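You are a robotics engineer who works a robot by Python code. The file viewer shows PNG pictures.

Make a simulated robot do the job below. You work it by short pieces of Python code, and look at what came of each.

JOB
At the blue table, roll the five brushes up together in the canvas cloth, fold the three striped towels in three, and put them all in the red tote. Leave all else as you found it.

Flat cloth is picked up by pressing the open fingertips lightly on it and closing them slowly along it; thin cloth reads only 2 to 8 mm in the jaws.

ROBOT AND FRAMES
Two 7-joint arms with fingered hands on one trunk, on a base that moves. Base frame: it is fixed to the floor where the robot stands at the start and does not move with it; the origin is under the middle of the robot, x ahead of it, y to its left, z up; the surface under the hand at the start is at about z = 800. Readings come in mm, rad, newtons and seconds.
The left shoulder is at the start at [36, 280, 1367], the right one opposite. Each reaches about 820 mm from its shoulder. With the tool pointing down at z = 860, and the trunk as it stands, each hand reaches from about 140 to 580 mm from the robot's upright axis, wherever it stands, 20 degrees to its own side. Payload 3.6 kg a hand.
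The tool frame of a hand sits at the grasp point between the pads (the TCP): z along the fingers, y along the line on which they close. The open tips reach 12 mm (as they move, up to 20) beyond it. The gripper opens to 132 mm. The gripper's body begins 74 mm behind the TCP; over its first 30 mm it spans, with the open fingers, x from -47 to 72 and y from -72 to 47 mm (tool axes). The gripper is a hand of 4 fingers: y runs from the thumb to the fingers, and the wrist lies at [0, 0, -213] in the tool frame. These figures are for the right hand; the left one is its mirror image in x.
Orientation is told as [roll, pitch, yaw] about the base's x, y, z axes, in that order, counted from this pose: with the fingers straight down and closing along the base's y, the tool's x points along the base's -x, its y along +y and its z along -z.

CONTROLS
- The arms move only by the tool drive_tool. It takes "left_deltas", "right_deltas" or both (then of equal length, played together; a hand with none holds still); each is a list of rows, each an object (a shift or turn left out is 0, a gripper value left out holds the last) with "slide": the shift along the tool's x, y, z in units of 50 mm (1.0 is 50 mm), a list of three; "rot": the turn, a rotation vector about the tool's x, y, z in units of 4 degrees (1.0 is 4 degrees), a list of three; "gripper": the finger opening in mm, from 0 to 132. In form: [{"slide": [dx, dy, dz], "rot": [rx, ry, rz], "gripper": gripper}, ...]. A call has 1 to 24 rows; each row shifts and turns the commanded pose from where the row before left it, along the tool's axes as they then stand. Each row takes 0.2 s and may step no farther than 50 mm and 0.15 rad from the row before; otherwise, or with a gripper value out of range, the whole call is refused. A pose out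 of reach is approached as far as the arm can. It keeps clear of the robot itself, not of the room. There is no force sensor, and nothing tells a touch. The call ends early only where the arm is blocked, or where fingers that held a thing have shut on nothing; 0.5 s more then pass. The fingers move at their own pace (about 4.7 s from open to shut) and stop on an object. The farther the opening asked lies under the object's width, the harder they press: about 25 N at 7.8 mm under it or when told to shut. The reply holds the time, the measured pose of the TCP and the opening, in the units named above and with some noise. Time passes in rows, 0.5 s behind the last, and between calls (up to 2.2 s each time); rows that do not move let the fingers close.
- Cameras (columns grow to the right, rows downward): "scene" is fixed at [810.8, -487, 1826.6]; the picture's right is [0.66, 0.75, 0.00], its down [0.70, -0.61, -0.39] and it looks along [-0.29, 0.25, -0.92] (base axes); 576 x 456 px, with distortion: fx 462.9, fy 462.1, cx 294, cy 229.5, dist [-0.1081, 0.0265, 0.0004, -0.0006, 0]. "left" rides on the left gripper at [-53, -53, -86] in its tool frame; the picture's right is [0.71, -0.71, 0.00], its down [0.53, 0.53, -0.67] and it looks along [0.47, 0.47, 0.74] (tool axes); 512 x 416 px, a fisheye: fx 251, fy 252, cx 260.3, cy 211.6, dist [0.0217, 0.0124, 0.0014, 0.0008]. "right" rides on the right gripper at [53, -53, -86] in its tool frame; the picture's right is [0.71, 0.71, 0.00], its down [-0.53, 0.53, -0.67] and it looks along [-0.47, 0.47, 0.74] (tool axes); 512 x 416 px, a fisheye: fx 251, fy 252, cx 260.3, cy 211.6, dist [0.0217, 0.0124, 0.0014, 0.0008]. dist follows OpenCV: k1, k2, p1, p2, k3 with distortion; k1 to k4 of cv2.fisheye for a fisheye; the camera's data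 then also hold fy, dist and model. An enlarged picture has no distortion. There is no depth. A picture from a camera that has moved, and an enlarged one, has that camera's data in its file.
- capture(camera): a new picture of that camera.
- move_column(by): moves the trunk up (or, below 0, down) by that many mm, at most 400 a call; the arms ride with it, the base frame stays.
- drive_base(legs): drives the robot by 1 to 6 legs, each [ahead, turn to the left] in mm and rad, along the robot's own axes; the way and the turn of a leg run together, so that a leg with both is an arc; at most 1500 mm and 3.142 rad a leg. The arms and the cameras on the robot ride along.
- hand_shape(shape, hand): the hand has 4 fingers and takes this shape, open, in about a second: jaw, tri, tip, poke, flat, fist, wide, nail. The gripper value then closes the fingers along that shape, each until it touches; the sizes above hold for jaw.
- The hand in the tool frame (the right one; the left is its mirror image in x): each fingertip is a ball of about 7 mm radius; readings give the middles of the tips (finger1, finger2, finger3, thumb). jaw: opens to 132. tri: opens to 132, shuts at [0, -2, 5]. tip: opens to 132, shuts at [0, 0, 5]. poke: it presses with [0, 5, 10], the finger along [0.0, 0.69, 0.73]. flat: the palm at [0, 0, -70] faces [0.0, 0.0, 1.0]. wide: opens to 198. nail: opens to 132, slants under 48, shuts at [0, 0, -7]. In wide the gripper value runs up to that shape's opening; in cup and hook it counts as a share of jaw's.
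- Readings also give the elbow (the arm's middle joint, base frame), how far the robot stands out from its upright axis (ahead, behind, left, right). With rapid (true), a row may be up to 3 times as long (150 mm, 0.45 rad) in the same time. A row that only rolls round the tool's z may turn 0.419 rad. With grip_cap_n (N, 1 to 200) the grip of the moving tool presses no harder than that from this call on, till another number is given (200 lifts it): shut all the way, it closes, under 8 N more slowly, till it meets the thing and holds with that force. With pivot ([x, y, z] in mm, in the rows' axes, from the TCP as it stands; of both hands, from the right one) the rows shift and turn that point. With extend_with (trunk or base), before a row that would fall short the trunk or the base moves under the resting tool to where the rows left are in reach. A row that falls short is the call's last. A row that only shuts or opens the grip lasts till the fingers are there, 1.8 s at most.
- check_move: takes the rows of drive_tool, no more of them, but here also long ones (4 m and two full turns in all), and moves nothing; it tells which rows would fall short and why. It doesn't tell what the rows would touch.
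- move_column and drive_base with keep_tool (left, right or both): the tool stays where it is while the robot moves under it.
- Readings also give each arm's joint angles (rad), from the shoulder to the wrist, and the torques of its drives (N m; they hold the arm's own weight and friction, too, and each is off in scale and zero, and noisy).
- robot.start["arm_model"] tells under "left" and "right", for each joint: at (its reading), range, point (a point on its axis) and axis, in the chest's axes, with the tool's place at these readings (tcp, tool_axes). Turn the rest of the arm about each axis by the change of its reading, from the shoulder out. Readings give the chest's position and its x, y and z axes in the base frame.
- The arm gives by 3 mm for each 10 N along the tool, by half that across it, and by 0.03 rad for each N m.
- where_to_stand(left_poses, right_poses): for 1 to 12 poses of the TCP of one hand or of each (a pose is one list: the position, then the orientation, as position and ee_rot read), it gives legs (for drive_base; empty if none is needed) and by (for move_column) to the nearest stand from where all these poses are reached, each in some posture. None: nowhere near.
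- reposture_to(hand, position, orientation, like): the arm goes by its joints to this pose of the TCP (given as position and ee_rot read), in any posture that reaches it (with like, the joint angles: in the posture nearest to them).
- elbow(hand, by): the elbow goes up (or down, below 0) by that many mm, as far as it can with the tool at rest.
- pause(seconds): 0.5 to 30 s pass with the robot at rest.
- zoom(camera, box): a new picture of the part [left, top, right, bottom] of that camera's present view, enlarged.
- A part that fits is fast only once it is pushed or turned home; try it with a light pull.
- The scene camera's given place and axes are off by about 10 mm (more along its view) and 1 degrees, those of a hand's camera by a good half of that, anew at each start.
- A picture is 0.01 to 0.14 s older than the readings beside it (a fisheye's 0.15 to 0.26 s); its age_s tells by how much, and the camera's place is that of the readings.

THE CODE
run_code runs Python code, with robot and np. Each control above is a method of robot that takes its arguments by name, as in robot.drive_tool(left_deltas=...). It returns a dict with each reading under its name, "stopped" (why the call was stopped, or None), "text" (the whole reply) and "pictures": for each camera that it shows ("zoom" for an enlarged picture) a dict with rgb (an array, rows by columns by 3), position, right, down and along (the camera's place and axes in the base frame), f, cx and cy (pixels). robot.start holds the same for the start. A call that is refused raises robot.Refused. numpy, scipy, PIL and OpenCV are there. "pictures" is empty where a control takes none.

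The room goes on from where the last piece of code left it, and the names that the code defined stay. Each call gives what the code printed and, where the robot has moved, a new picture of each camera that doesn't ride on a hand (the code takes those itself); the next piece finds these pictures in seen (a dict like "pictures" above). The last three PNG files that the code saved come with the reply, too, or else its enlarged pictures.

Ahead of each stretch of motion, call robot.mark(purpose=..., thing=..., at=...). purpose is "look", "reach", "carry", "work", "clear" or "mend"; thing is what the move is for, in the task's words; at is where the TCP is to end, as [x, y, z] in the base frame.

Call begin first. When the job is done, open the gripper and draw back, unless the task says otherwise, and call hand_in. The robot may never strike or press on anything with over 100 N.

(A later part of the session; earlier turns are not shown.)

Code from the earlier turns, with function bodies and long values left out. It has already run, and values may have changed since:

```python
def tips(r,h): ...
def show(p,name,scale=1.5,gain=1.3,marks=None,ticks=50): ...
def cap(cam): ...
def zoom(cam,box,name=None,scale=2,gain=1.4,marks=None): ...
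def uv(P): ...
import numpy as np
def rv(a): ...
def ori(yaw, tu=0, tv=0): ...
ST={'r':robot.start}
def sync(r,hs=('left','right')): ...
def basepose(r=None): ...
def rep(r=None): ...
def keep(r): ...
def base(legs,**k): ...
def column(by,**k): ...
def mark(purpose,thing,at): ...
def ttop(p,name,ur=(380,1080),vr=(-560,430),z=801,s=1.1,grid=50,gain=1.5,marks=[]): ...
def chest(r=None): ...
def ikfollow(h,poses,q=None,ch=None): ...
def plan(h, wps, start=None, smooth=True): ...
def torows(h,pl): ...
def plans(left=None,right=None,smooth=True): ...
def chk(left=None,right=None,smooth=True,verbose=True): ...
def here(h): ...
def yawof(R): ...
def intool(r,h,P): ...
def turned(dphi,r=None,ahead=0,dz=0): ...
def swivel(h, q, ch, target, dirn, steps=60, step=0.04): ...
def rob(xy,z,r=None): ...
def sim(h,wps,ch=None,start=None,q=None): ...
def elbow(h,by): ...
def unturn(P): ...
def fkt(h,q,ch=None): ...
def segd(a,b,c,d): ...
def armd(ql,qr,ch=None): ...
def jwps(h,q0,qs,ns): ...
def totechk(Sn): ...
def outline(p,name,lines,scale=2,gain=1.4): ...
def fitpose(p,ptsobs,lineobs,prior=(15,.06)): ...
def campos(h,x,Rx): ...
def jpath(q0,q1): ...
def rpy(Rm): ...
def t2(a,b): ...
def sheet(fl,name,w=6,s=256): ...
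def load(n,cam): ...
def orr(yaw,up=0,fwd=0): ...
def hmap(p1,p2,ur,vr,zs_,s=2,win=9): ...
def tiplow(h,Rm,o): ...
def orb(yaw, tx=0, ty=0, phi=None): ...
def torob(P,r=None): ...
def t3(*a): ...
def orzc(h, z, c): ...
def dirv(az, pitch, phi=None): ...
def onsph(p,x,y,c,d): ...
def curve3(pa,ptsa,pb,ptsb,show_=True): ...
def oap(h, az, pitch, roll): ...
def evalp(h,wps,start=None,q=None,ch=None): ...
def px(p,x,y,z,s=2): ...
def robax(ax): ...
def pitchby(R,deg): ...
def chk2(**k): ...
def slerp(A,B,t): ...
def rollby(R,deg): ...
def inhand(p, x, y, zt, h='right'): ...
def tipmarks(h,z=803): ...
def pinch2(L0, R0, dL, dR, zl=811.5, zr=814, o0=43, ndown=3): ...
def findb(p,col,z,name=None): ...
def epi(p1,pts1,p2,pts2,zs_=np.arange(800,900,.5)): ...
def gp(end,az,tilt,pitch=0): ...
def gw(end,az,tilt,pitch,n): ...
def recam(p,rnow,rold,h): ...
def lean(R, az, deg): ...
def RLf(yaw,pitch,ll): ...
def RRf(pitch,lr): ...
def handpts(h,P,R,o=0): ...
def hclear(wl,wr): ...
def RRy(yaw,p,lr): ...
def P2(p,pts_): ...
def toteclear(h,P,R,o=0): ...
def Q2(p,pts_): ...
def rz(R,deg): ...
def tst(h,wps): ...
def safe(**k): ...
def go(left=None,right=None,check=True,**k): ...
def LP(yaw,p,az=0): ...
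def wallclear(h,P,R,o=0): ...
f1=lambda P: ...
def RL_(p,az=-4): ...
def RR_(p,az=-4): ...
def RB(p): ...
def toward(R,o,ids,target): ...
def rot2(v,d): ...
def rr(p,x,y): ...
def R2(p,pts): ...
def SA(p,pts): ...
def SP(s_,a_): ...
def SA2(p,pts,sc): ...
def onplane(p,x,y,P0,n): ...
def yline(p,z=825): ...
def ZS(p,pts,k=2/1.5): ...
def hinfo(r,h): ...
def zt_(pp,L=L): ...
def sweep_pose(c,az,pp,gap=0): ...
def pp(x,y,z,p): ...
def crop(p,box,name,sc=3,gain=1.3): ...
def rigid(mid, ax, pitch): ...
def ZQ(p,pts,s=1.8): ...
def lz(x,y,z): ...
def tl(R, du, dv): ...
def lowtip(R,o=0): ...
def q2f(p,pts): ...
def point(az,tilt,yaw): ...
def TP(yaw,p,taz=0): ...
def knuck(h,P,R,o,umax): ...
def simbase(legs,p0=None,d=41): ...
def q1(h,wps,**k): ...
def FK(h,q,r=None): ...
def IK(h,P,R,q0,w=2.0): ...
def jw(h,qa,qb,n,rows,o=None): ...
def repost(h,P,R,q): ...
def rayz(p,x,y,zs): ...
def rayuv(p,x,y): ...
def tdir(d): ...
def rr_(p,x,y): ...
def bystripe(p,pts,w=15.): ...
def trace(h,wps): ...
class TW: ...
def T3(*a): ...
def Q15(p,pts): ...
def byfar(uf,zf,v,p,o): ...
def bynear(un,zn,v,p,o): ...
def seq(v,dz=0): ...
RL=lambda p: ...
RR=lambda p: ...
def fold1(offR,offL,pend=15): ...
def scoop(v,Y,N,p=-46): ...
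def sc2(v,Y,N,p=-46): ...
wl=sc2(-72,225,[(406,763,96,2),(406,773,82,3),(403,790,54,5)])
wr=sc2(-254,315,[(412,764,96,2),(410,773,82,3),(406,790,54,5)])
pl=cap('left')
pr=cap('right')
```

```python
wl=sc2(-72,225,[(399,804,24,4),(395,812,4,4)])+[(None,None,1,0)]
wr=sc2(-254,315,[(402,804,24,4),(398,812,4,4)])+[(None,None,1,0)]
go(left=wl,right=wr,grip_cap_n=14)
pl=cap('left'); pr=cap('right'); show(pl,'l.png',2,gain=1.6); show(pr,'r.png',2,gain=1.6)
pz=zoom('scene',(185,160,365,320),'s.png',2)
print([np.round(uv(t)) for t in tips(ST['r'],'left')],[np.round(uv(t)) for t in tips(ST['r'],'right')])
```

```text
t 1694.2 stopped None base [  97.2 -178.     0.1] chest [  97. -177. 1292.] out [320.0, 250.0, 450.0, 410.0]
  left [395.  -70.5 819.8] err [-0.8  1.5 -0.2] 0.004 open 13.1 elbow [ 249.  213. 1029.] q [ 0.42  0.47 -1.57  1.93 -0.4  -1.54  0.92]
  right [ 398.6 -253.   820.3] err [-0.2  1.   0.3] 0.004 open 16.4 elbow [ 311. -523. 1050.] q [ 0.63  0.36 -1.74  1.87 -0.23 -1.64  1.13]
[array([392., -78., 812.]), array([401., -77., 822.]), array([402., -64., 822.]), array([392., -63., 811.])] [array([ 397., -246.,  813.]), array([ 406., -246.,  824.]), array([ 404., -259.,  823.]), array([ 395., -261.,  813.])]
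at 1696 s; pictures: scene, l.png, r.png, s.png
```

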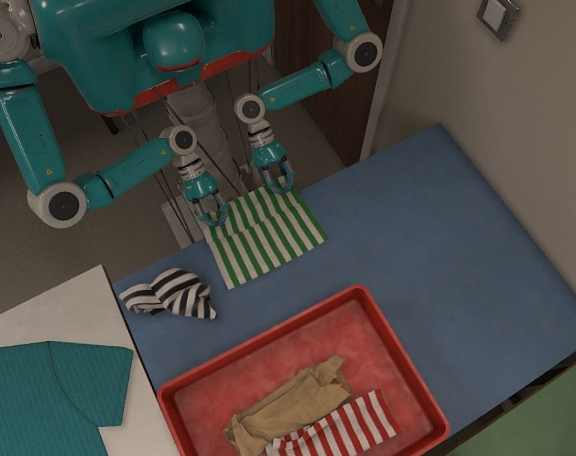

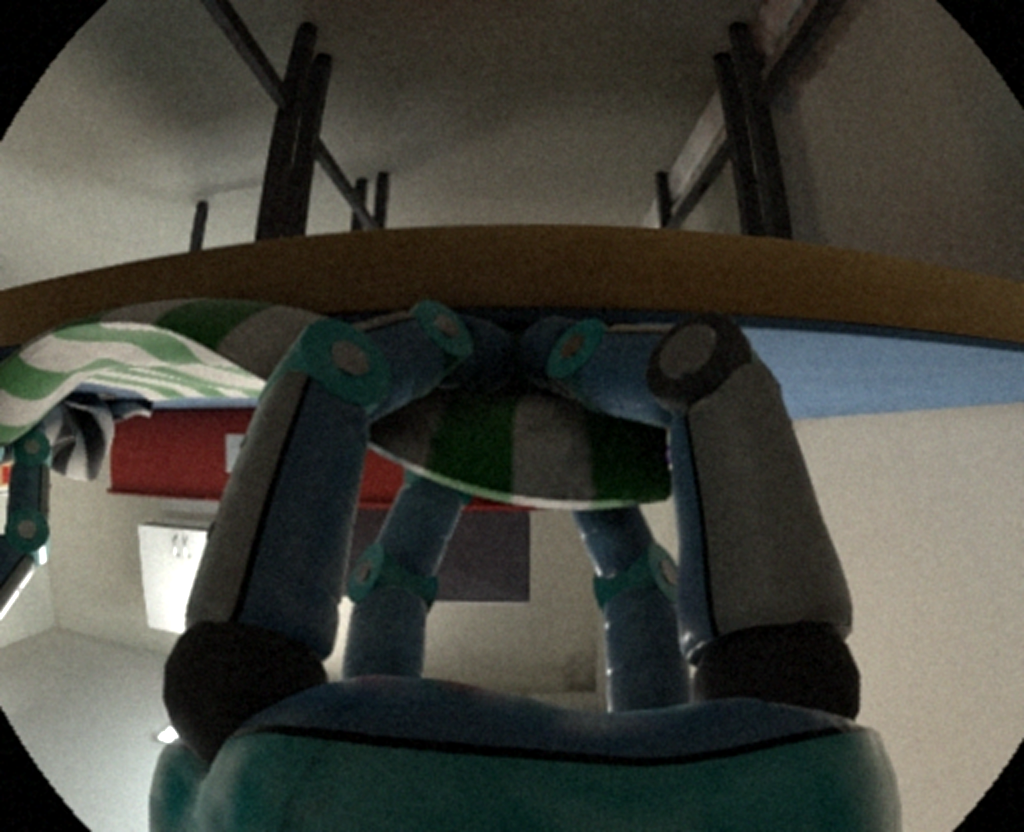

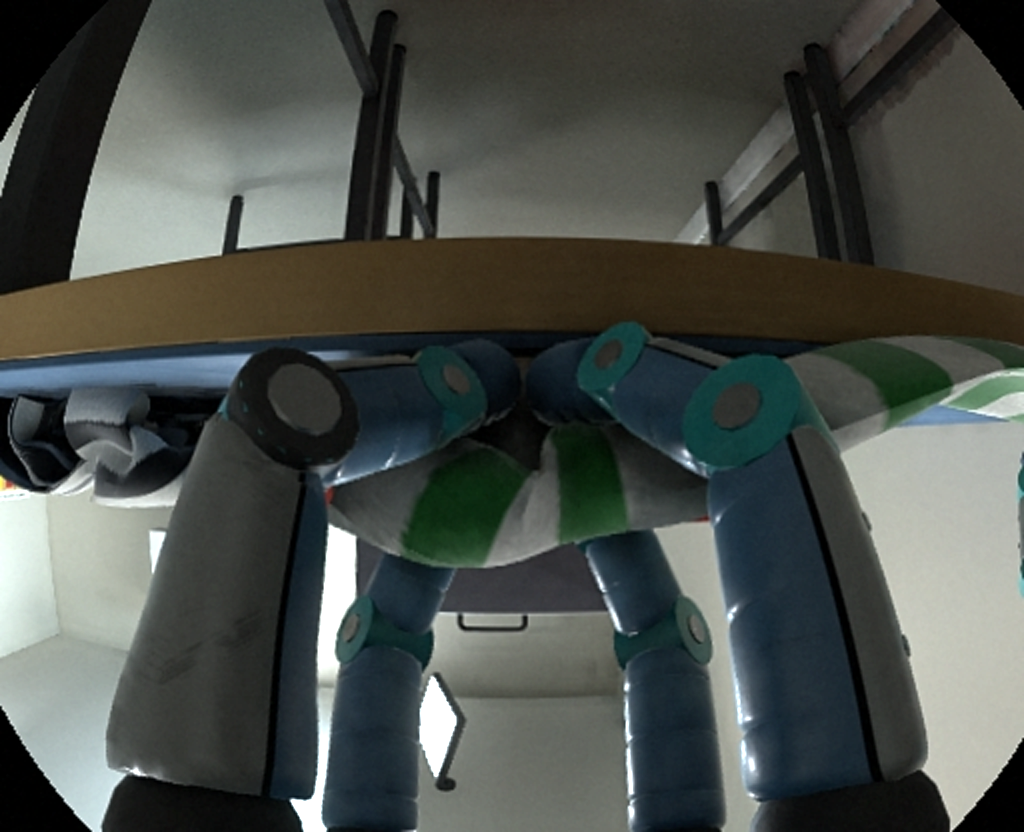

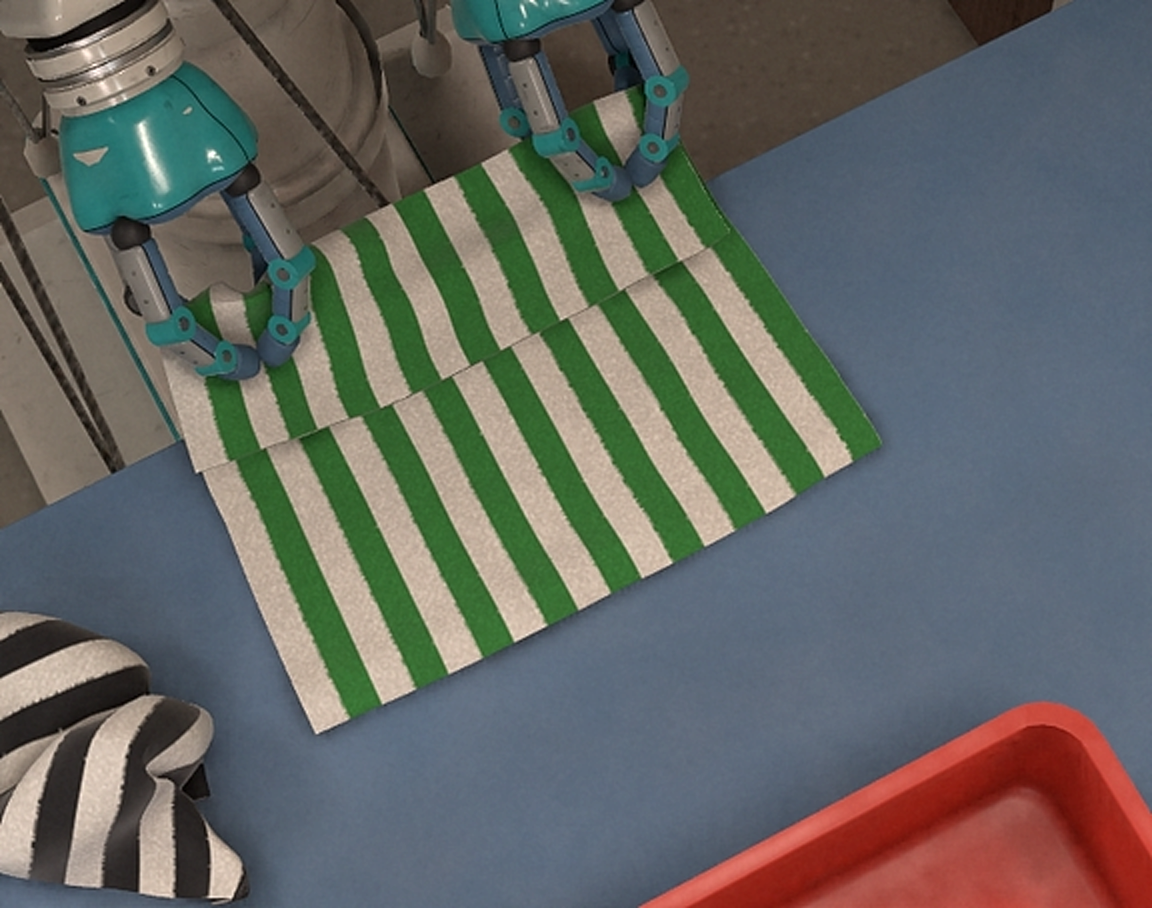

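```python
r_=robot.pause(seconds=0.5); print(r_['left_opening'],r_['right_opening'])
pz=zoom('scene',(185,160,365,320),'s.png',2)
print([np.round(uv(t)) for t in tips(r_,'left')],[np.round(uv(t)) for t in tips(r_,'right')])
print(Q2(pz,[(197,472,807),(730,235,807),(317,735,804),(881,444,804),(400,203,815),(515,147,820)]))
```

```text
12.2 16.0
[array([393., -78., 812.]), array([401., -77., 822.]), array([401., -65., 822.]), array([393., -63., 812.])] [array([ 397., -246.,  813.]), array([ 406., -246.,  823.]), array([ 404., -259.,  823.]), array([ 395., -261.,  813.])]
[(434, -296), (446, -42), (562, -301), (563, -34), (365, -164), (367, -108)]
at 1699 s; pictures: scene, s.png
```

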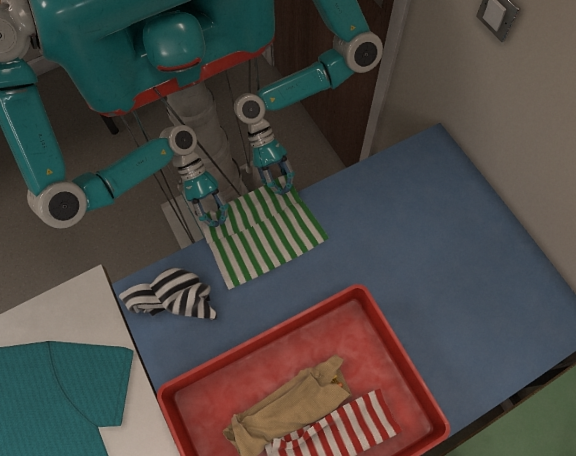

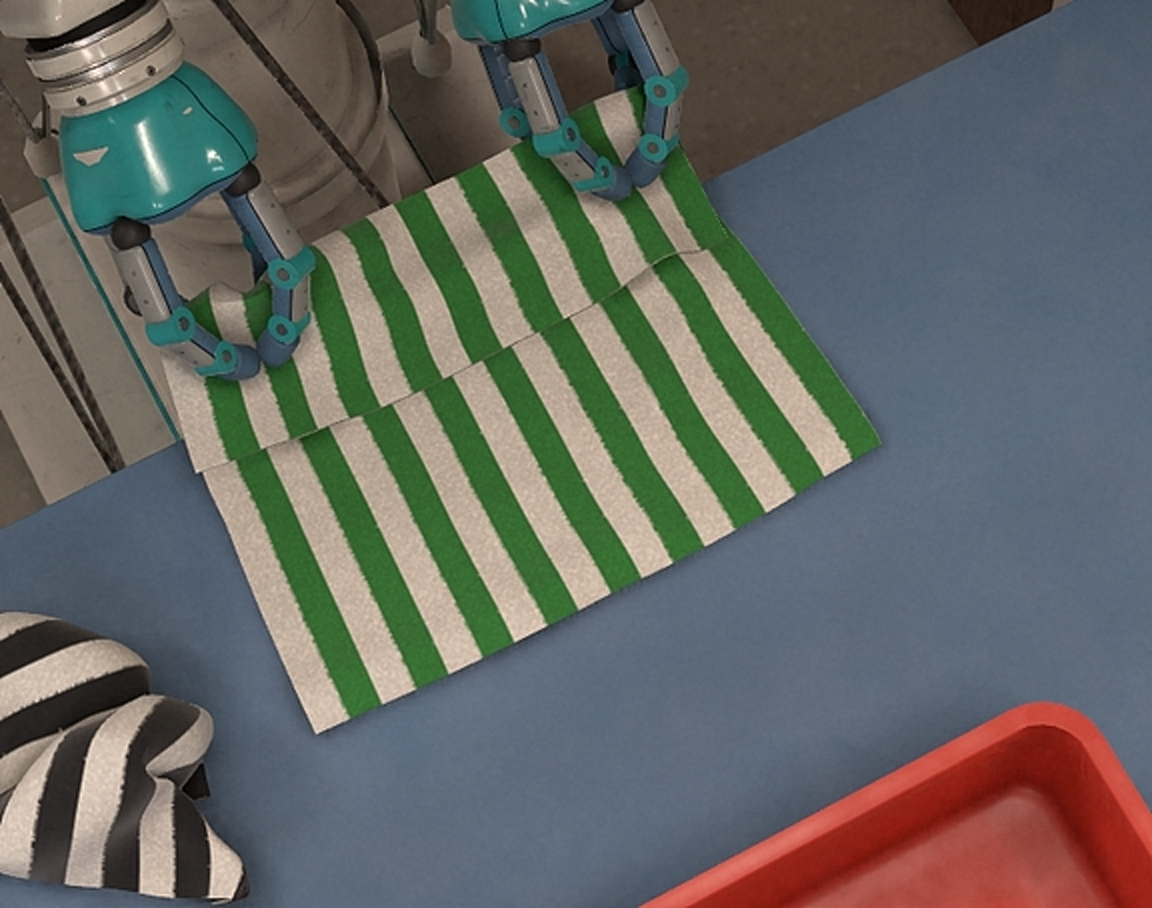

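```python
vL,vR=-72,-254
wl=[((399,vL,850),TP(225,-36,0),4),((410,vL,874),TP(225,-18,0),4)]
wr=[((402,vR,850),TP(315,-36,0),4),((412,vR,874),TP(315,-18,0),4)]
mark('work','green striped towel',(468,vL,832))
go(left=wl,right=wr)
pl=cap('left'); pr=cap('right'); show(pl,'l.png',2,gain=1.6); show(pr,'r.png',2,gain=1.6)
pz=zoom('scene',(185,160,365,320),'s.png',2)
```

```text
t 1701.5 stopped None base [  97.2 -178.     0.1] chest [  97. -177. 1293.] out [340.0, 250.0, 450.0, 420.0]
  left [409.2 -70.8 873.5] err [-0.8  1.2 -0.5] 0.006 open 12.2 elbow [ 298.  214. 1060.] q [ 0.56  0.49 -1.23  2.07  0.37 -1.68  0.65]
  right [ 411.9 -253.   875. ] err [-0.1  1.   1. ] 0.003 open 16.0 elbow [ 351. -542. 1092.] q [ 0.76  0.46 -1.39  2.02  0.48 -1.62  0.86]
at 1702 s; pictures: scene, l.png, r.png, s.png
```

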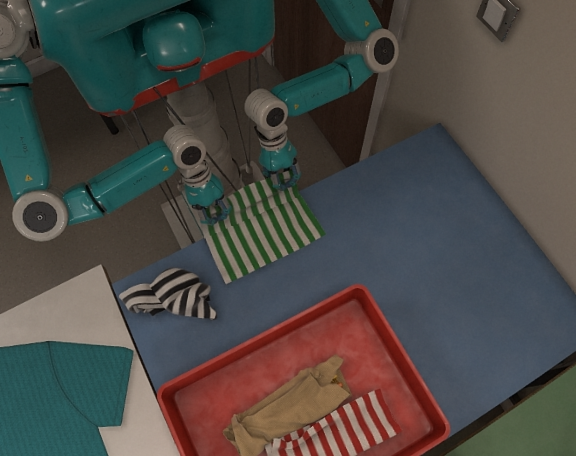

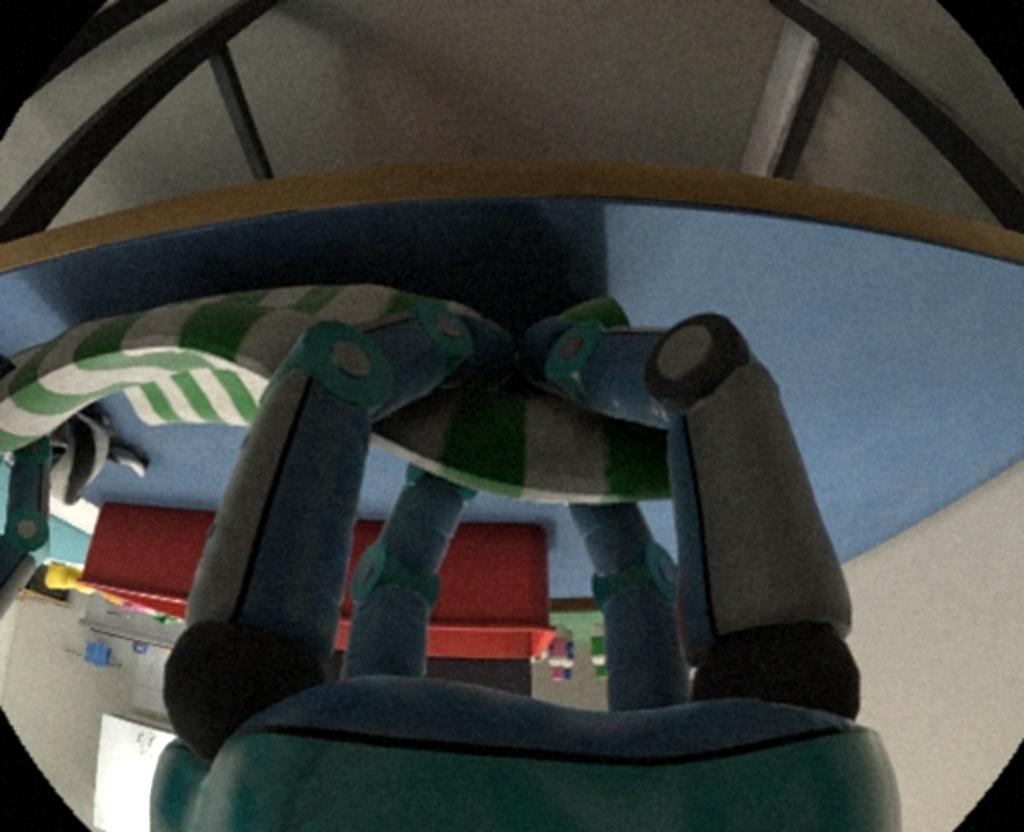

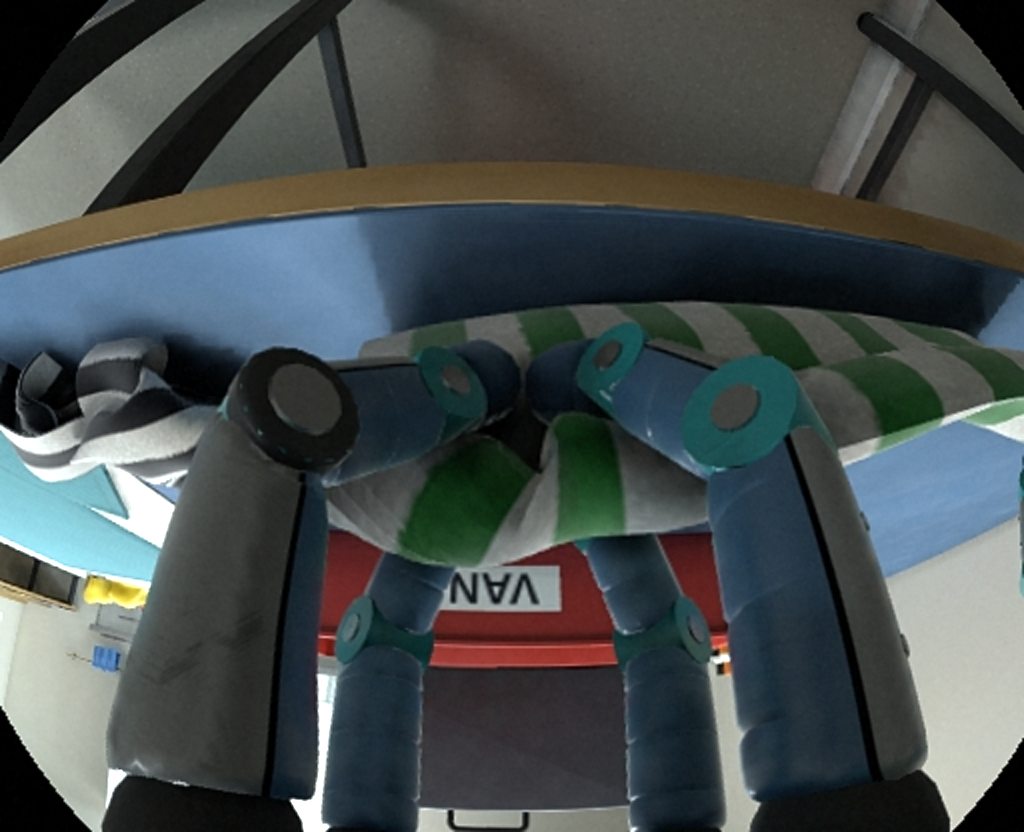

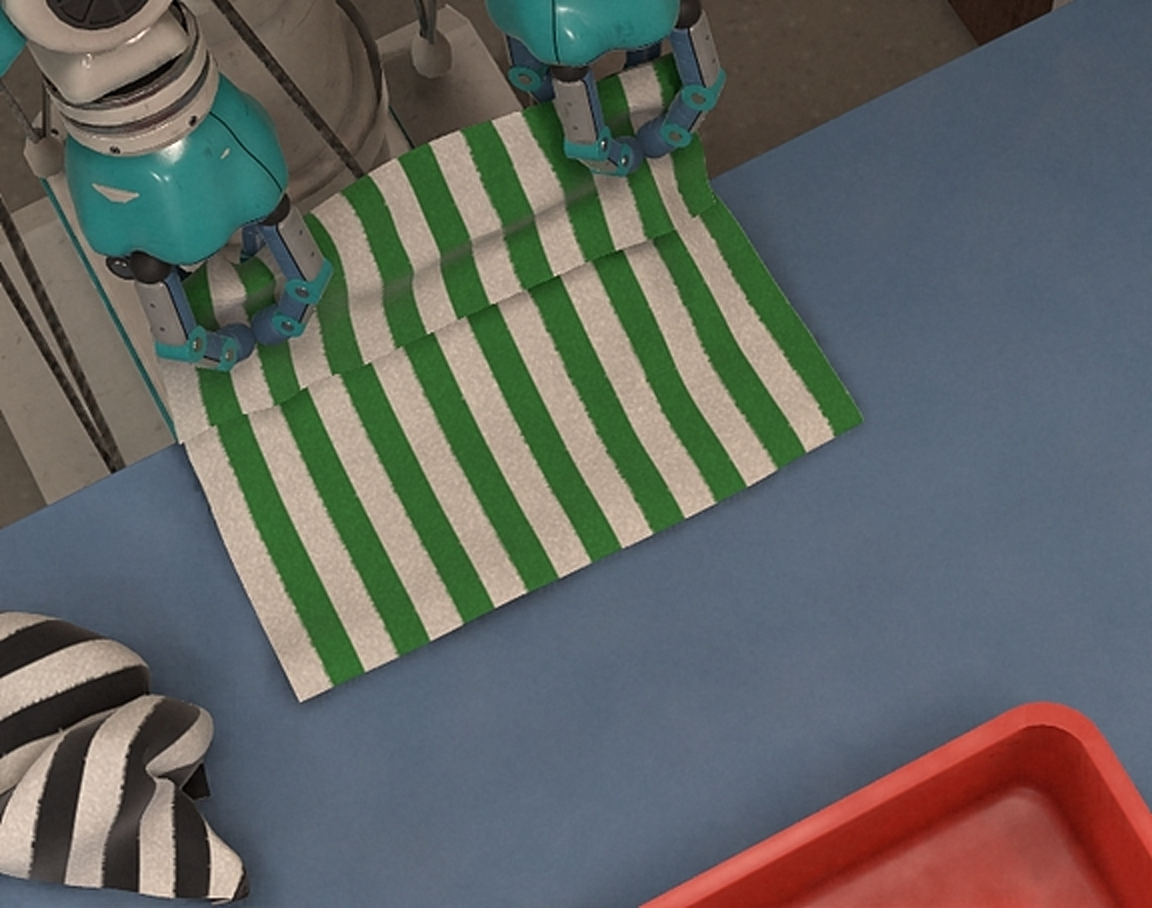

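```python
print(Q2(pz,[(301,702,804),(863,422,804)]))
wl=[((425,vL,872),TP(225,2,0),4),((458,vL,864),TP(225,18,0),4)]
wr=[((427,vR,873),TP(315,2,0),4),((460,vR,865),TP(315,18,0),4)]
trace('left',wl+[((490,vL,834),TP(225,34,0),4)]);trace('right',wr+[((492,vR,834),TP(315,34,0),4)])
go(left=wl,right=wr)
pl=cap('left'); pr=cap('right'); show(pl,'l.png',2,gain=1.6); show(pr,'r.png',2,gain=1.6)
pz=zoom('scene',(185,160,365,320),'s.png',2)
```

```text
[(547, -301), (551, -35)]
left (425, -72, 872) q [ 0.64  0.44 -1.06  1.83  0.81 -1.7   0.47] elb [ 324.  196. 1072.]
left (458, -72, 864) q [ 0.75  0.35 -0.97  1.43  1.07 -1.73  0.24] elb [ 352.  160. 1088.]
left (490, -72, 834) q [ 0.93  0.1  -0.96  0.65  1.22 -1.74 -0.16] elb [ 382.   72. 1118.]
vmax 211 err 0.0
right (427, -254, 873) q [ 0.81  0.44 -1.23  1.78  0.93 -1.57  0.62] elb [ 366. -534. 1106.]
right (460, -254, 865) q [ 0.88  0.35 -1.15  1.38  1.23 -1.6   0.33] elb [ 382. -501. 1116.]
right (492, -254, 834) q [ 1.02  0.04 -1.12  0.52  1.4  -1.66 -0.17] elb [ 391. -396. 1134.]
vmax -396 err 0.0
t 1703.6 stopped None base [  97.2 -178.     0.1] chest [  97. -177. 1291.] out [490.0, 250.0, 410.0, 390.0]
  left [457.9 -69.9 863.2] err [-0.1  2.1 -0.8] 0.004 open 12.2 elbow [ 353.  164. 1088.] q [ 0.75  0.36 -0.98  1.44  1.08 -1.73  0.25]
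  right [ 460.1 -252.8  865.2] err [0.1 1.2 0.2] 0.007 open 16.0 elbow [ 381. -500. 1113.] q [ 0.88  0.34 -1.13  1.39  1.22 -1.62  0.33]
at 1704 s; pictures: scene, l.png, r.png, s.png
```

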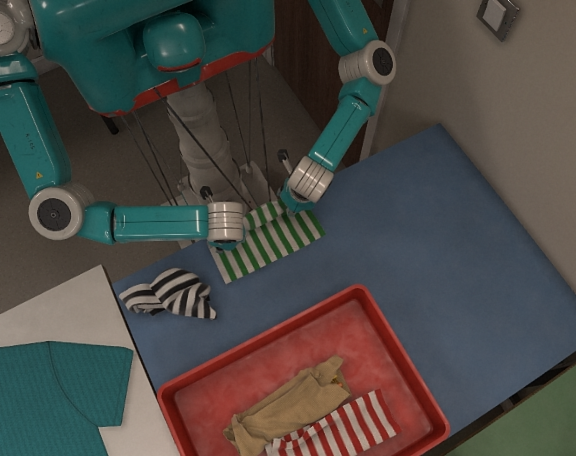

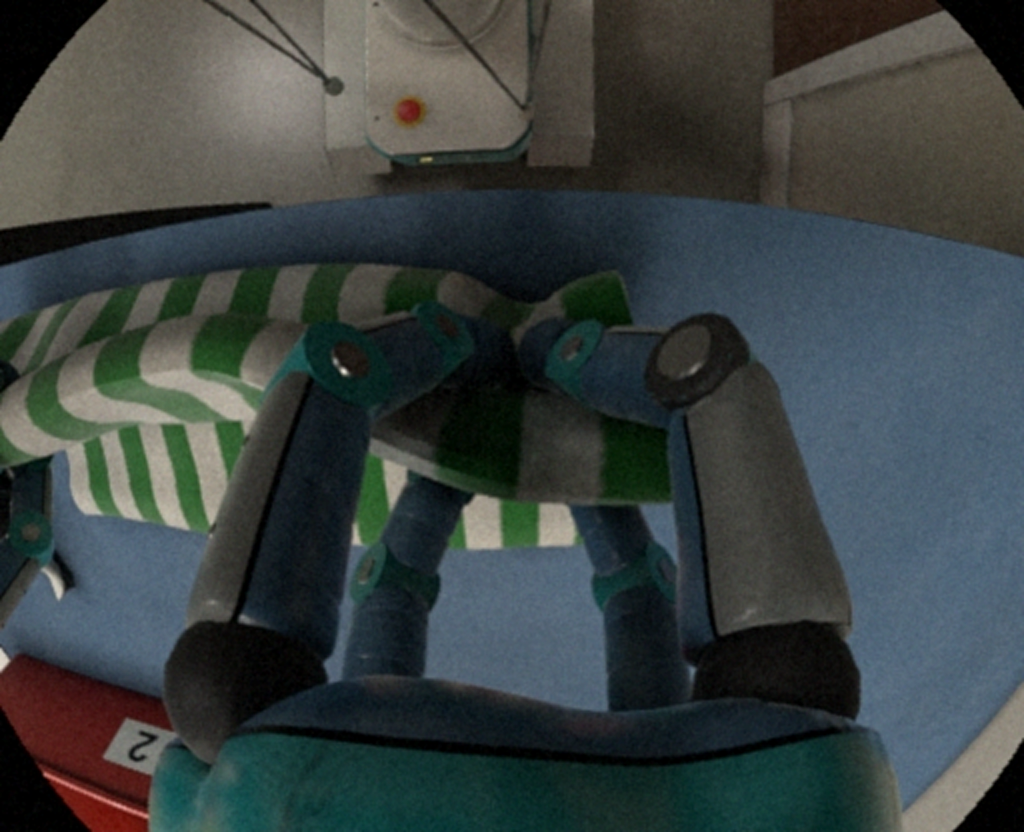

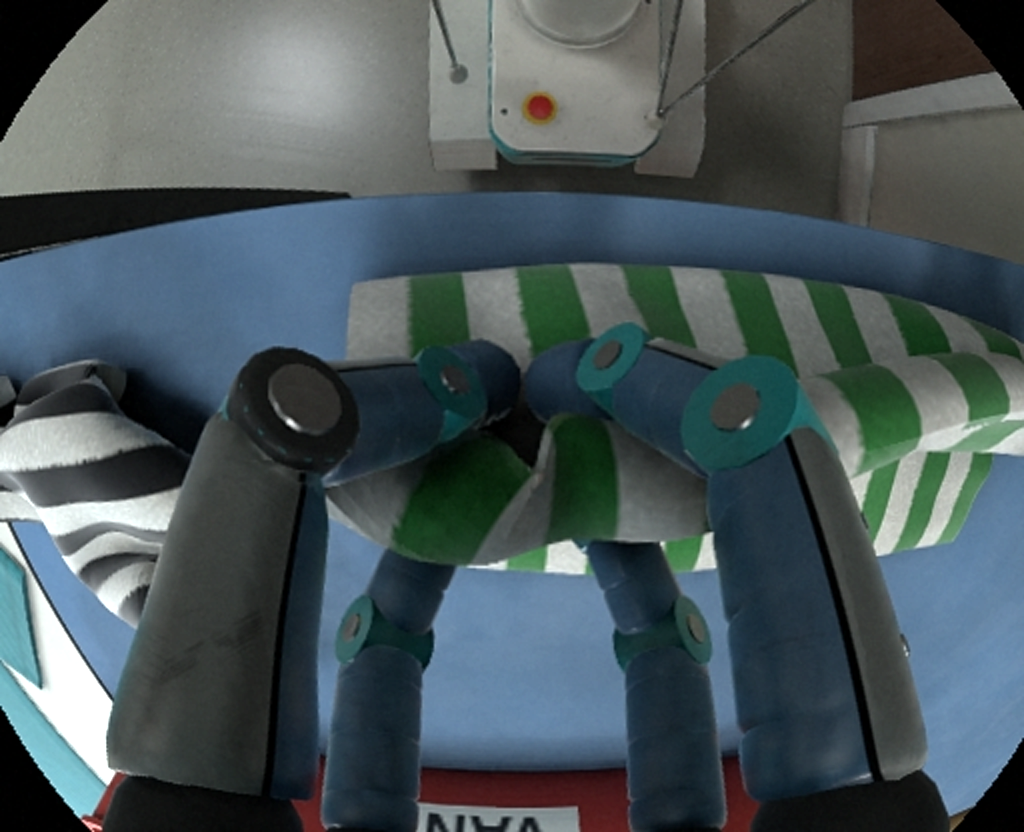

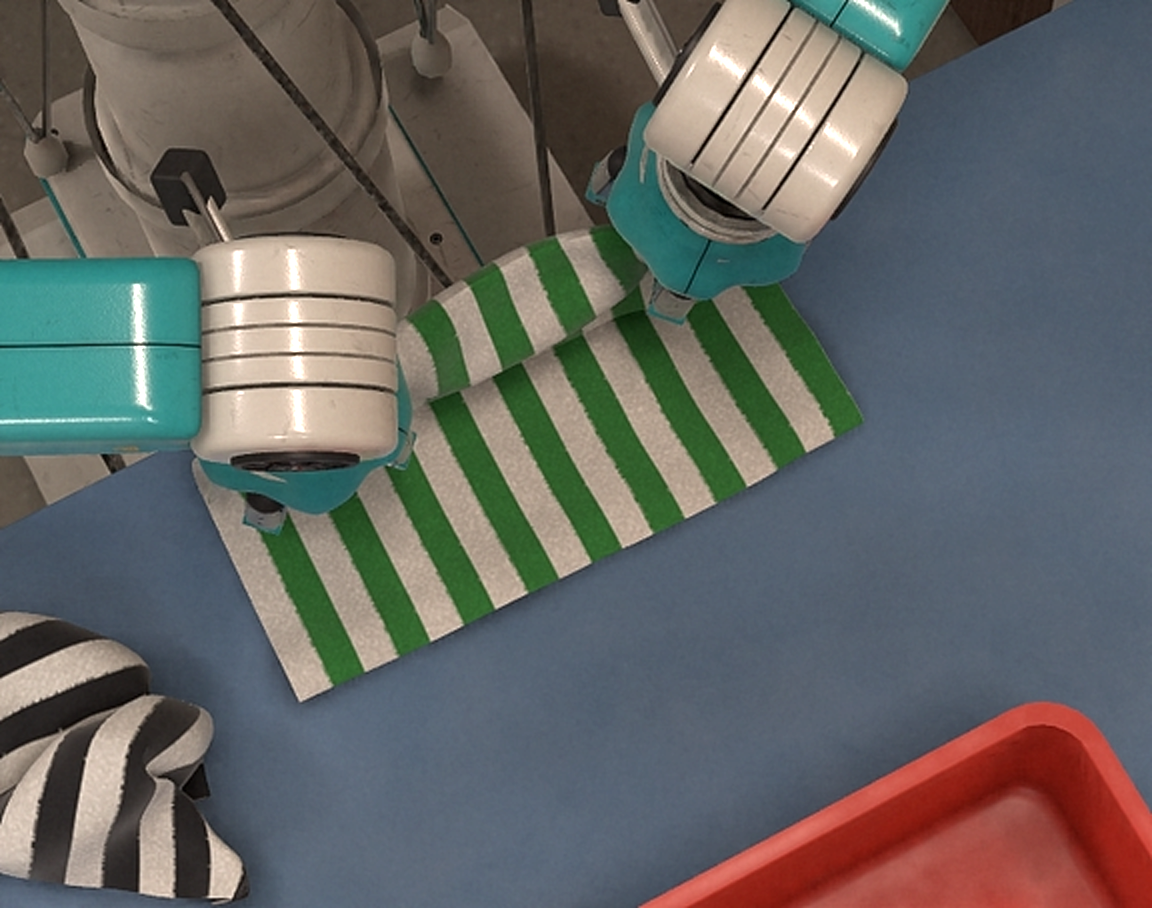

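```python
wl=[((480,vL+2,852),TP(215,30,10),3),((494,vL+3,835),TP(208,38,17),3)]
wr=[((480,vR-1,852),TP(325,30,-10),3),((493,vR-2,836),TP(332,38,-17),3)]
trace('left',wl);trace('right',wr)
go(left=wl,right=wr)
pl=cap('left'); pr=cap('right'); show(pl,'l.png',2,gain=1.6); show(pr,'r.png',2,gain=1.6)
pz=zoom('scene',(185,160,365,320),'s.png',2)
```

```text
left (480, -70, 852) q [ 0.82  0.26 -0.92  1.05  1.24 -1.73 -0.01] elb [ 369.  131. 1099.]
left (494, -69, 835) q [ 0.9   0.15 -0.88  0.64  1.32 -1.71 -0.28] elb [ 381.   91. 1112.]
vmax 153 err 0.0
right (480, -255, 852) q [ 0.91  0.25 -1.07  1.01  1.39 -1.63  0.04] elb [ 387. -469. 1116.]
right (493, -256, 836) q [ 0.96  0.12 -1.03  0.59  1.48 -1.64 -0.25] elb [ 390. -427. 1123.]
vmax -427 err 0.0
t 1705.8 stopped None base [  97.2 -178.     0.1] chest [  97. -177. 1291.] out [580.0, 250.0, 350.0, 340.0]
  left [493.8 -67.6 834.2] err [-0.2  1.4 -0.8] 0.008 open 12.2 elbow [ 379.   97. 1109.] q [ 0.89  0.17 -0.87  0.68  1.31 -1.71 -0.26]
  right [ 493.7 -254.9  836. ] err [ 0.7  1.1 -0. ] 0.006 open 16.0 elbow [ 390. -428. 1122.] q [ 0.96  0.13 -1.01  0.61  1.47 -1.65 -0.24]
at 1706 s; pictures: scene, l.png, r.png, s.png
```

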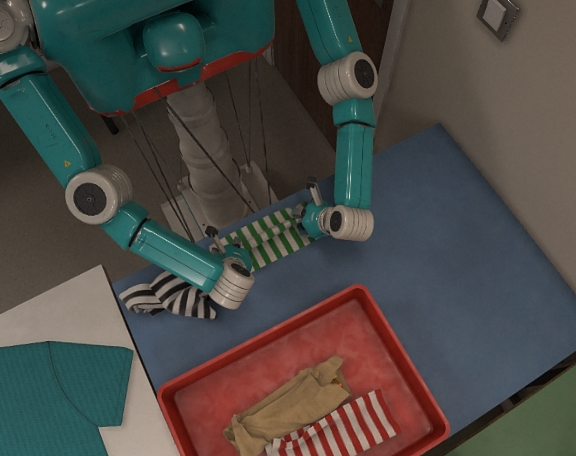

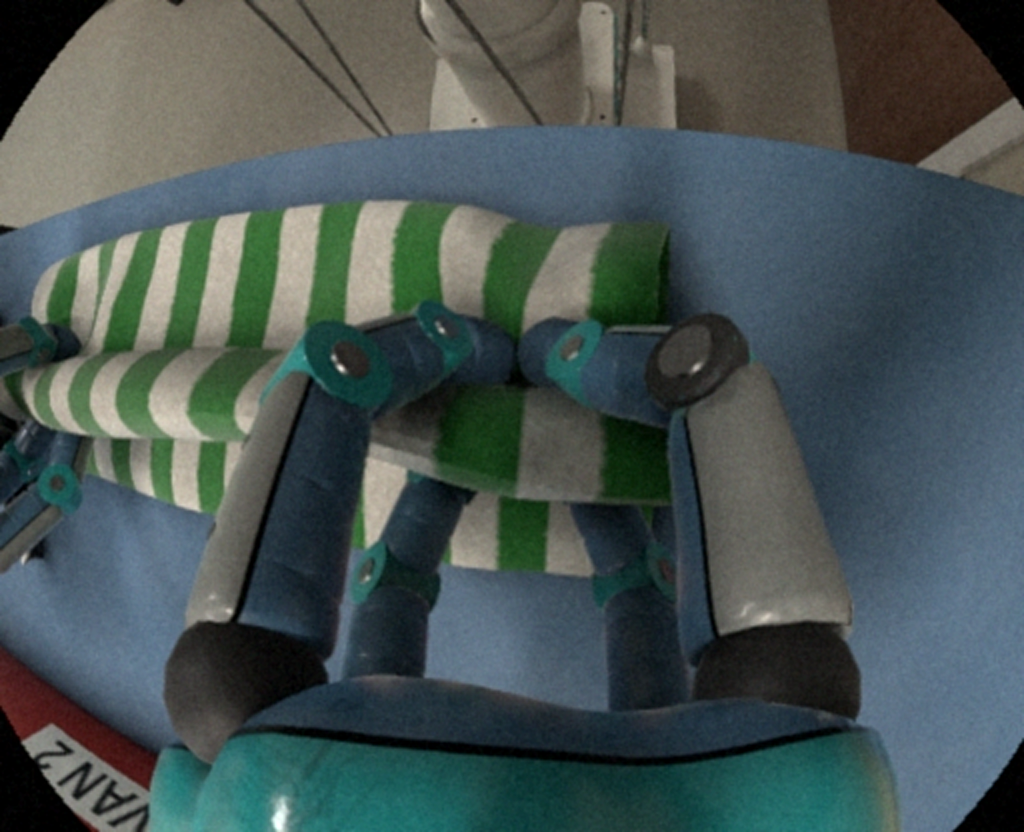

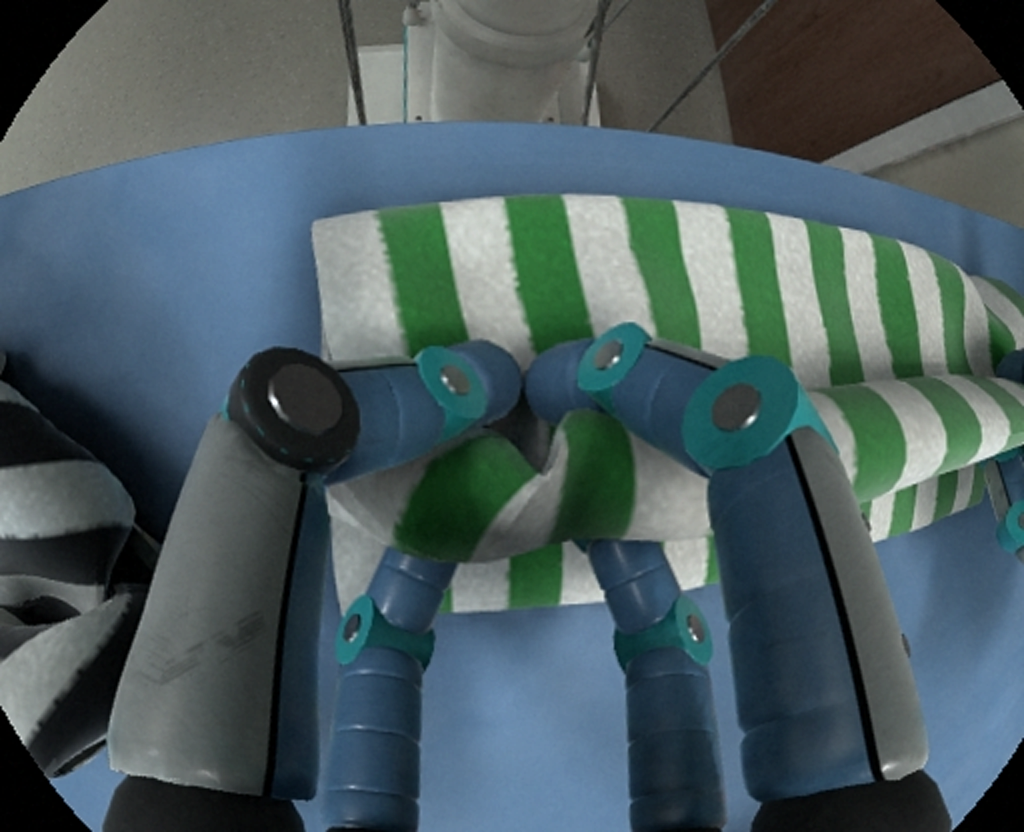

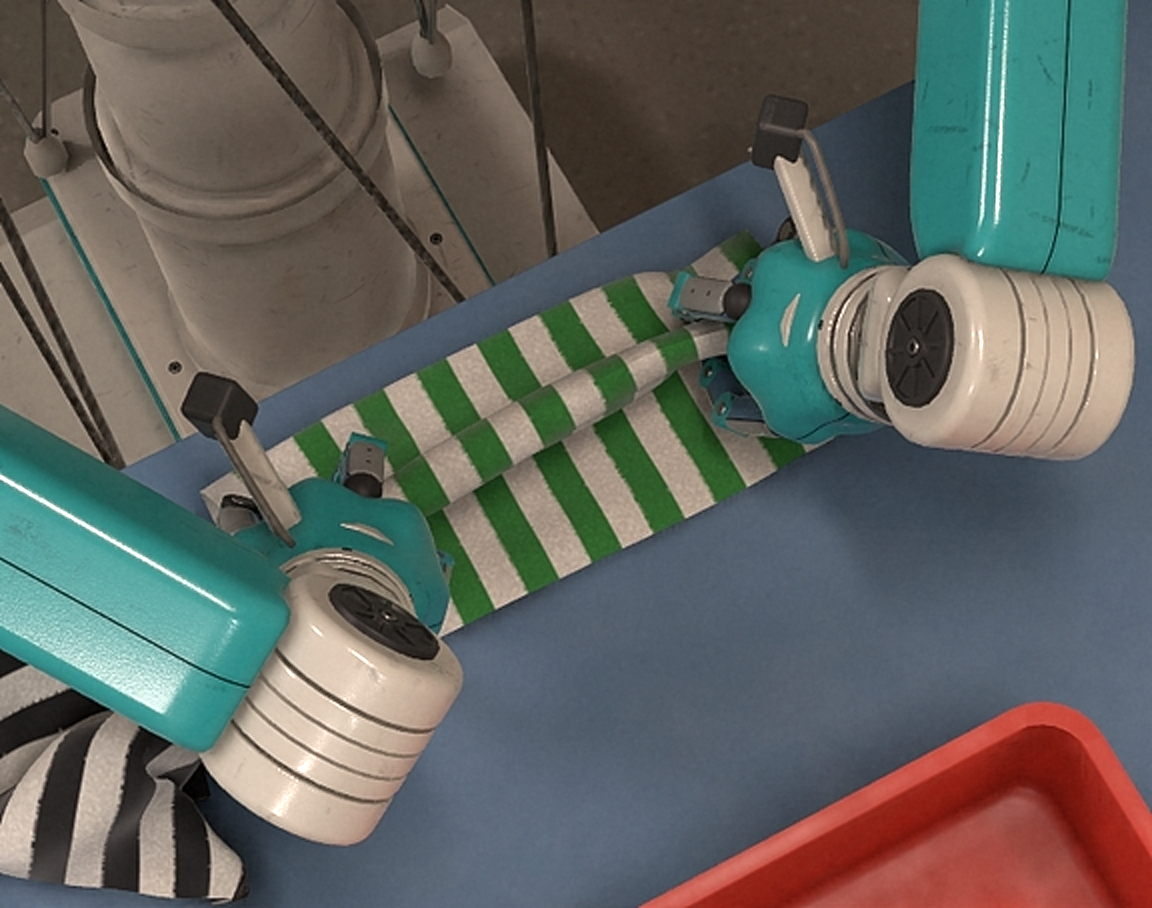

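```python
wl=[(None,None,1,30),((514,vL+2,837),TP(217,20,8),4,46),((546,vL,835),TP(225,2,0),4,46)]
wr=[(None,None,1,30),((513,vR-1,838),TP(323,20,-8),4,46),((545,vR,837),TP(315,2,0),4,46)]
go(left=wl,right=wr)
pl=cap('left'); pr=cap('right'); show(pl,'l.png',2,gain=1.4); show(pr,'r.png',2,gain=1.4)
pz=zoom('scene',(185,160,365,320),'s.png',2)
```

```text
t 1708.8 stopped None base [  97.2 -178.     0.3] chest [  97. -177. 1292.] out [510.0, 250.0, 390.0, 380.0]
  left [545.5 -70.7 834.2] err [-0.5  1.3 -0.8] 0.006 open 46.3 elbow [ 368.  145. 1100.] q [ 0.82  0.31 -1.02  1.25  0.88 -1.48  0.16]
  right [ 545.4 -253.3  836.7] err [ 0.4  0.7 -0.3] 0.004 open 44.8 elbow [ 392. -484. 1125.] q [ 0.94  0.31 -1.2   1.21  1.03 -1.38  0.26]
at 1709 s; pictures: scene, l.png, r.png, s.png
```

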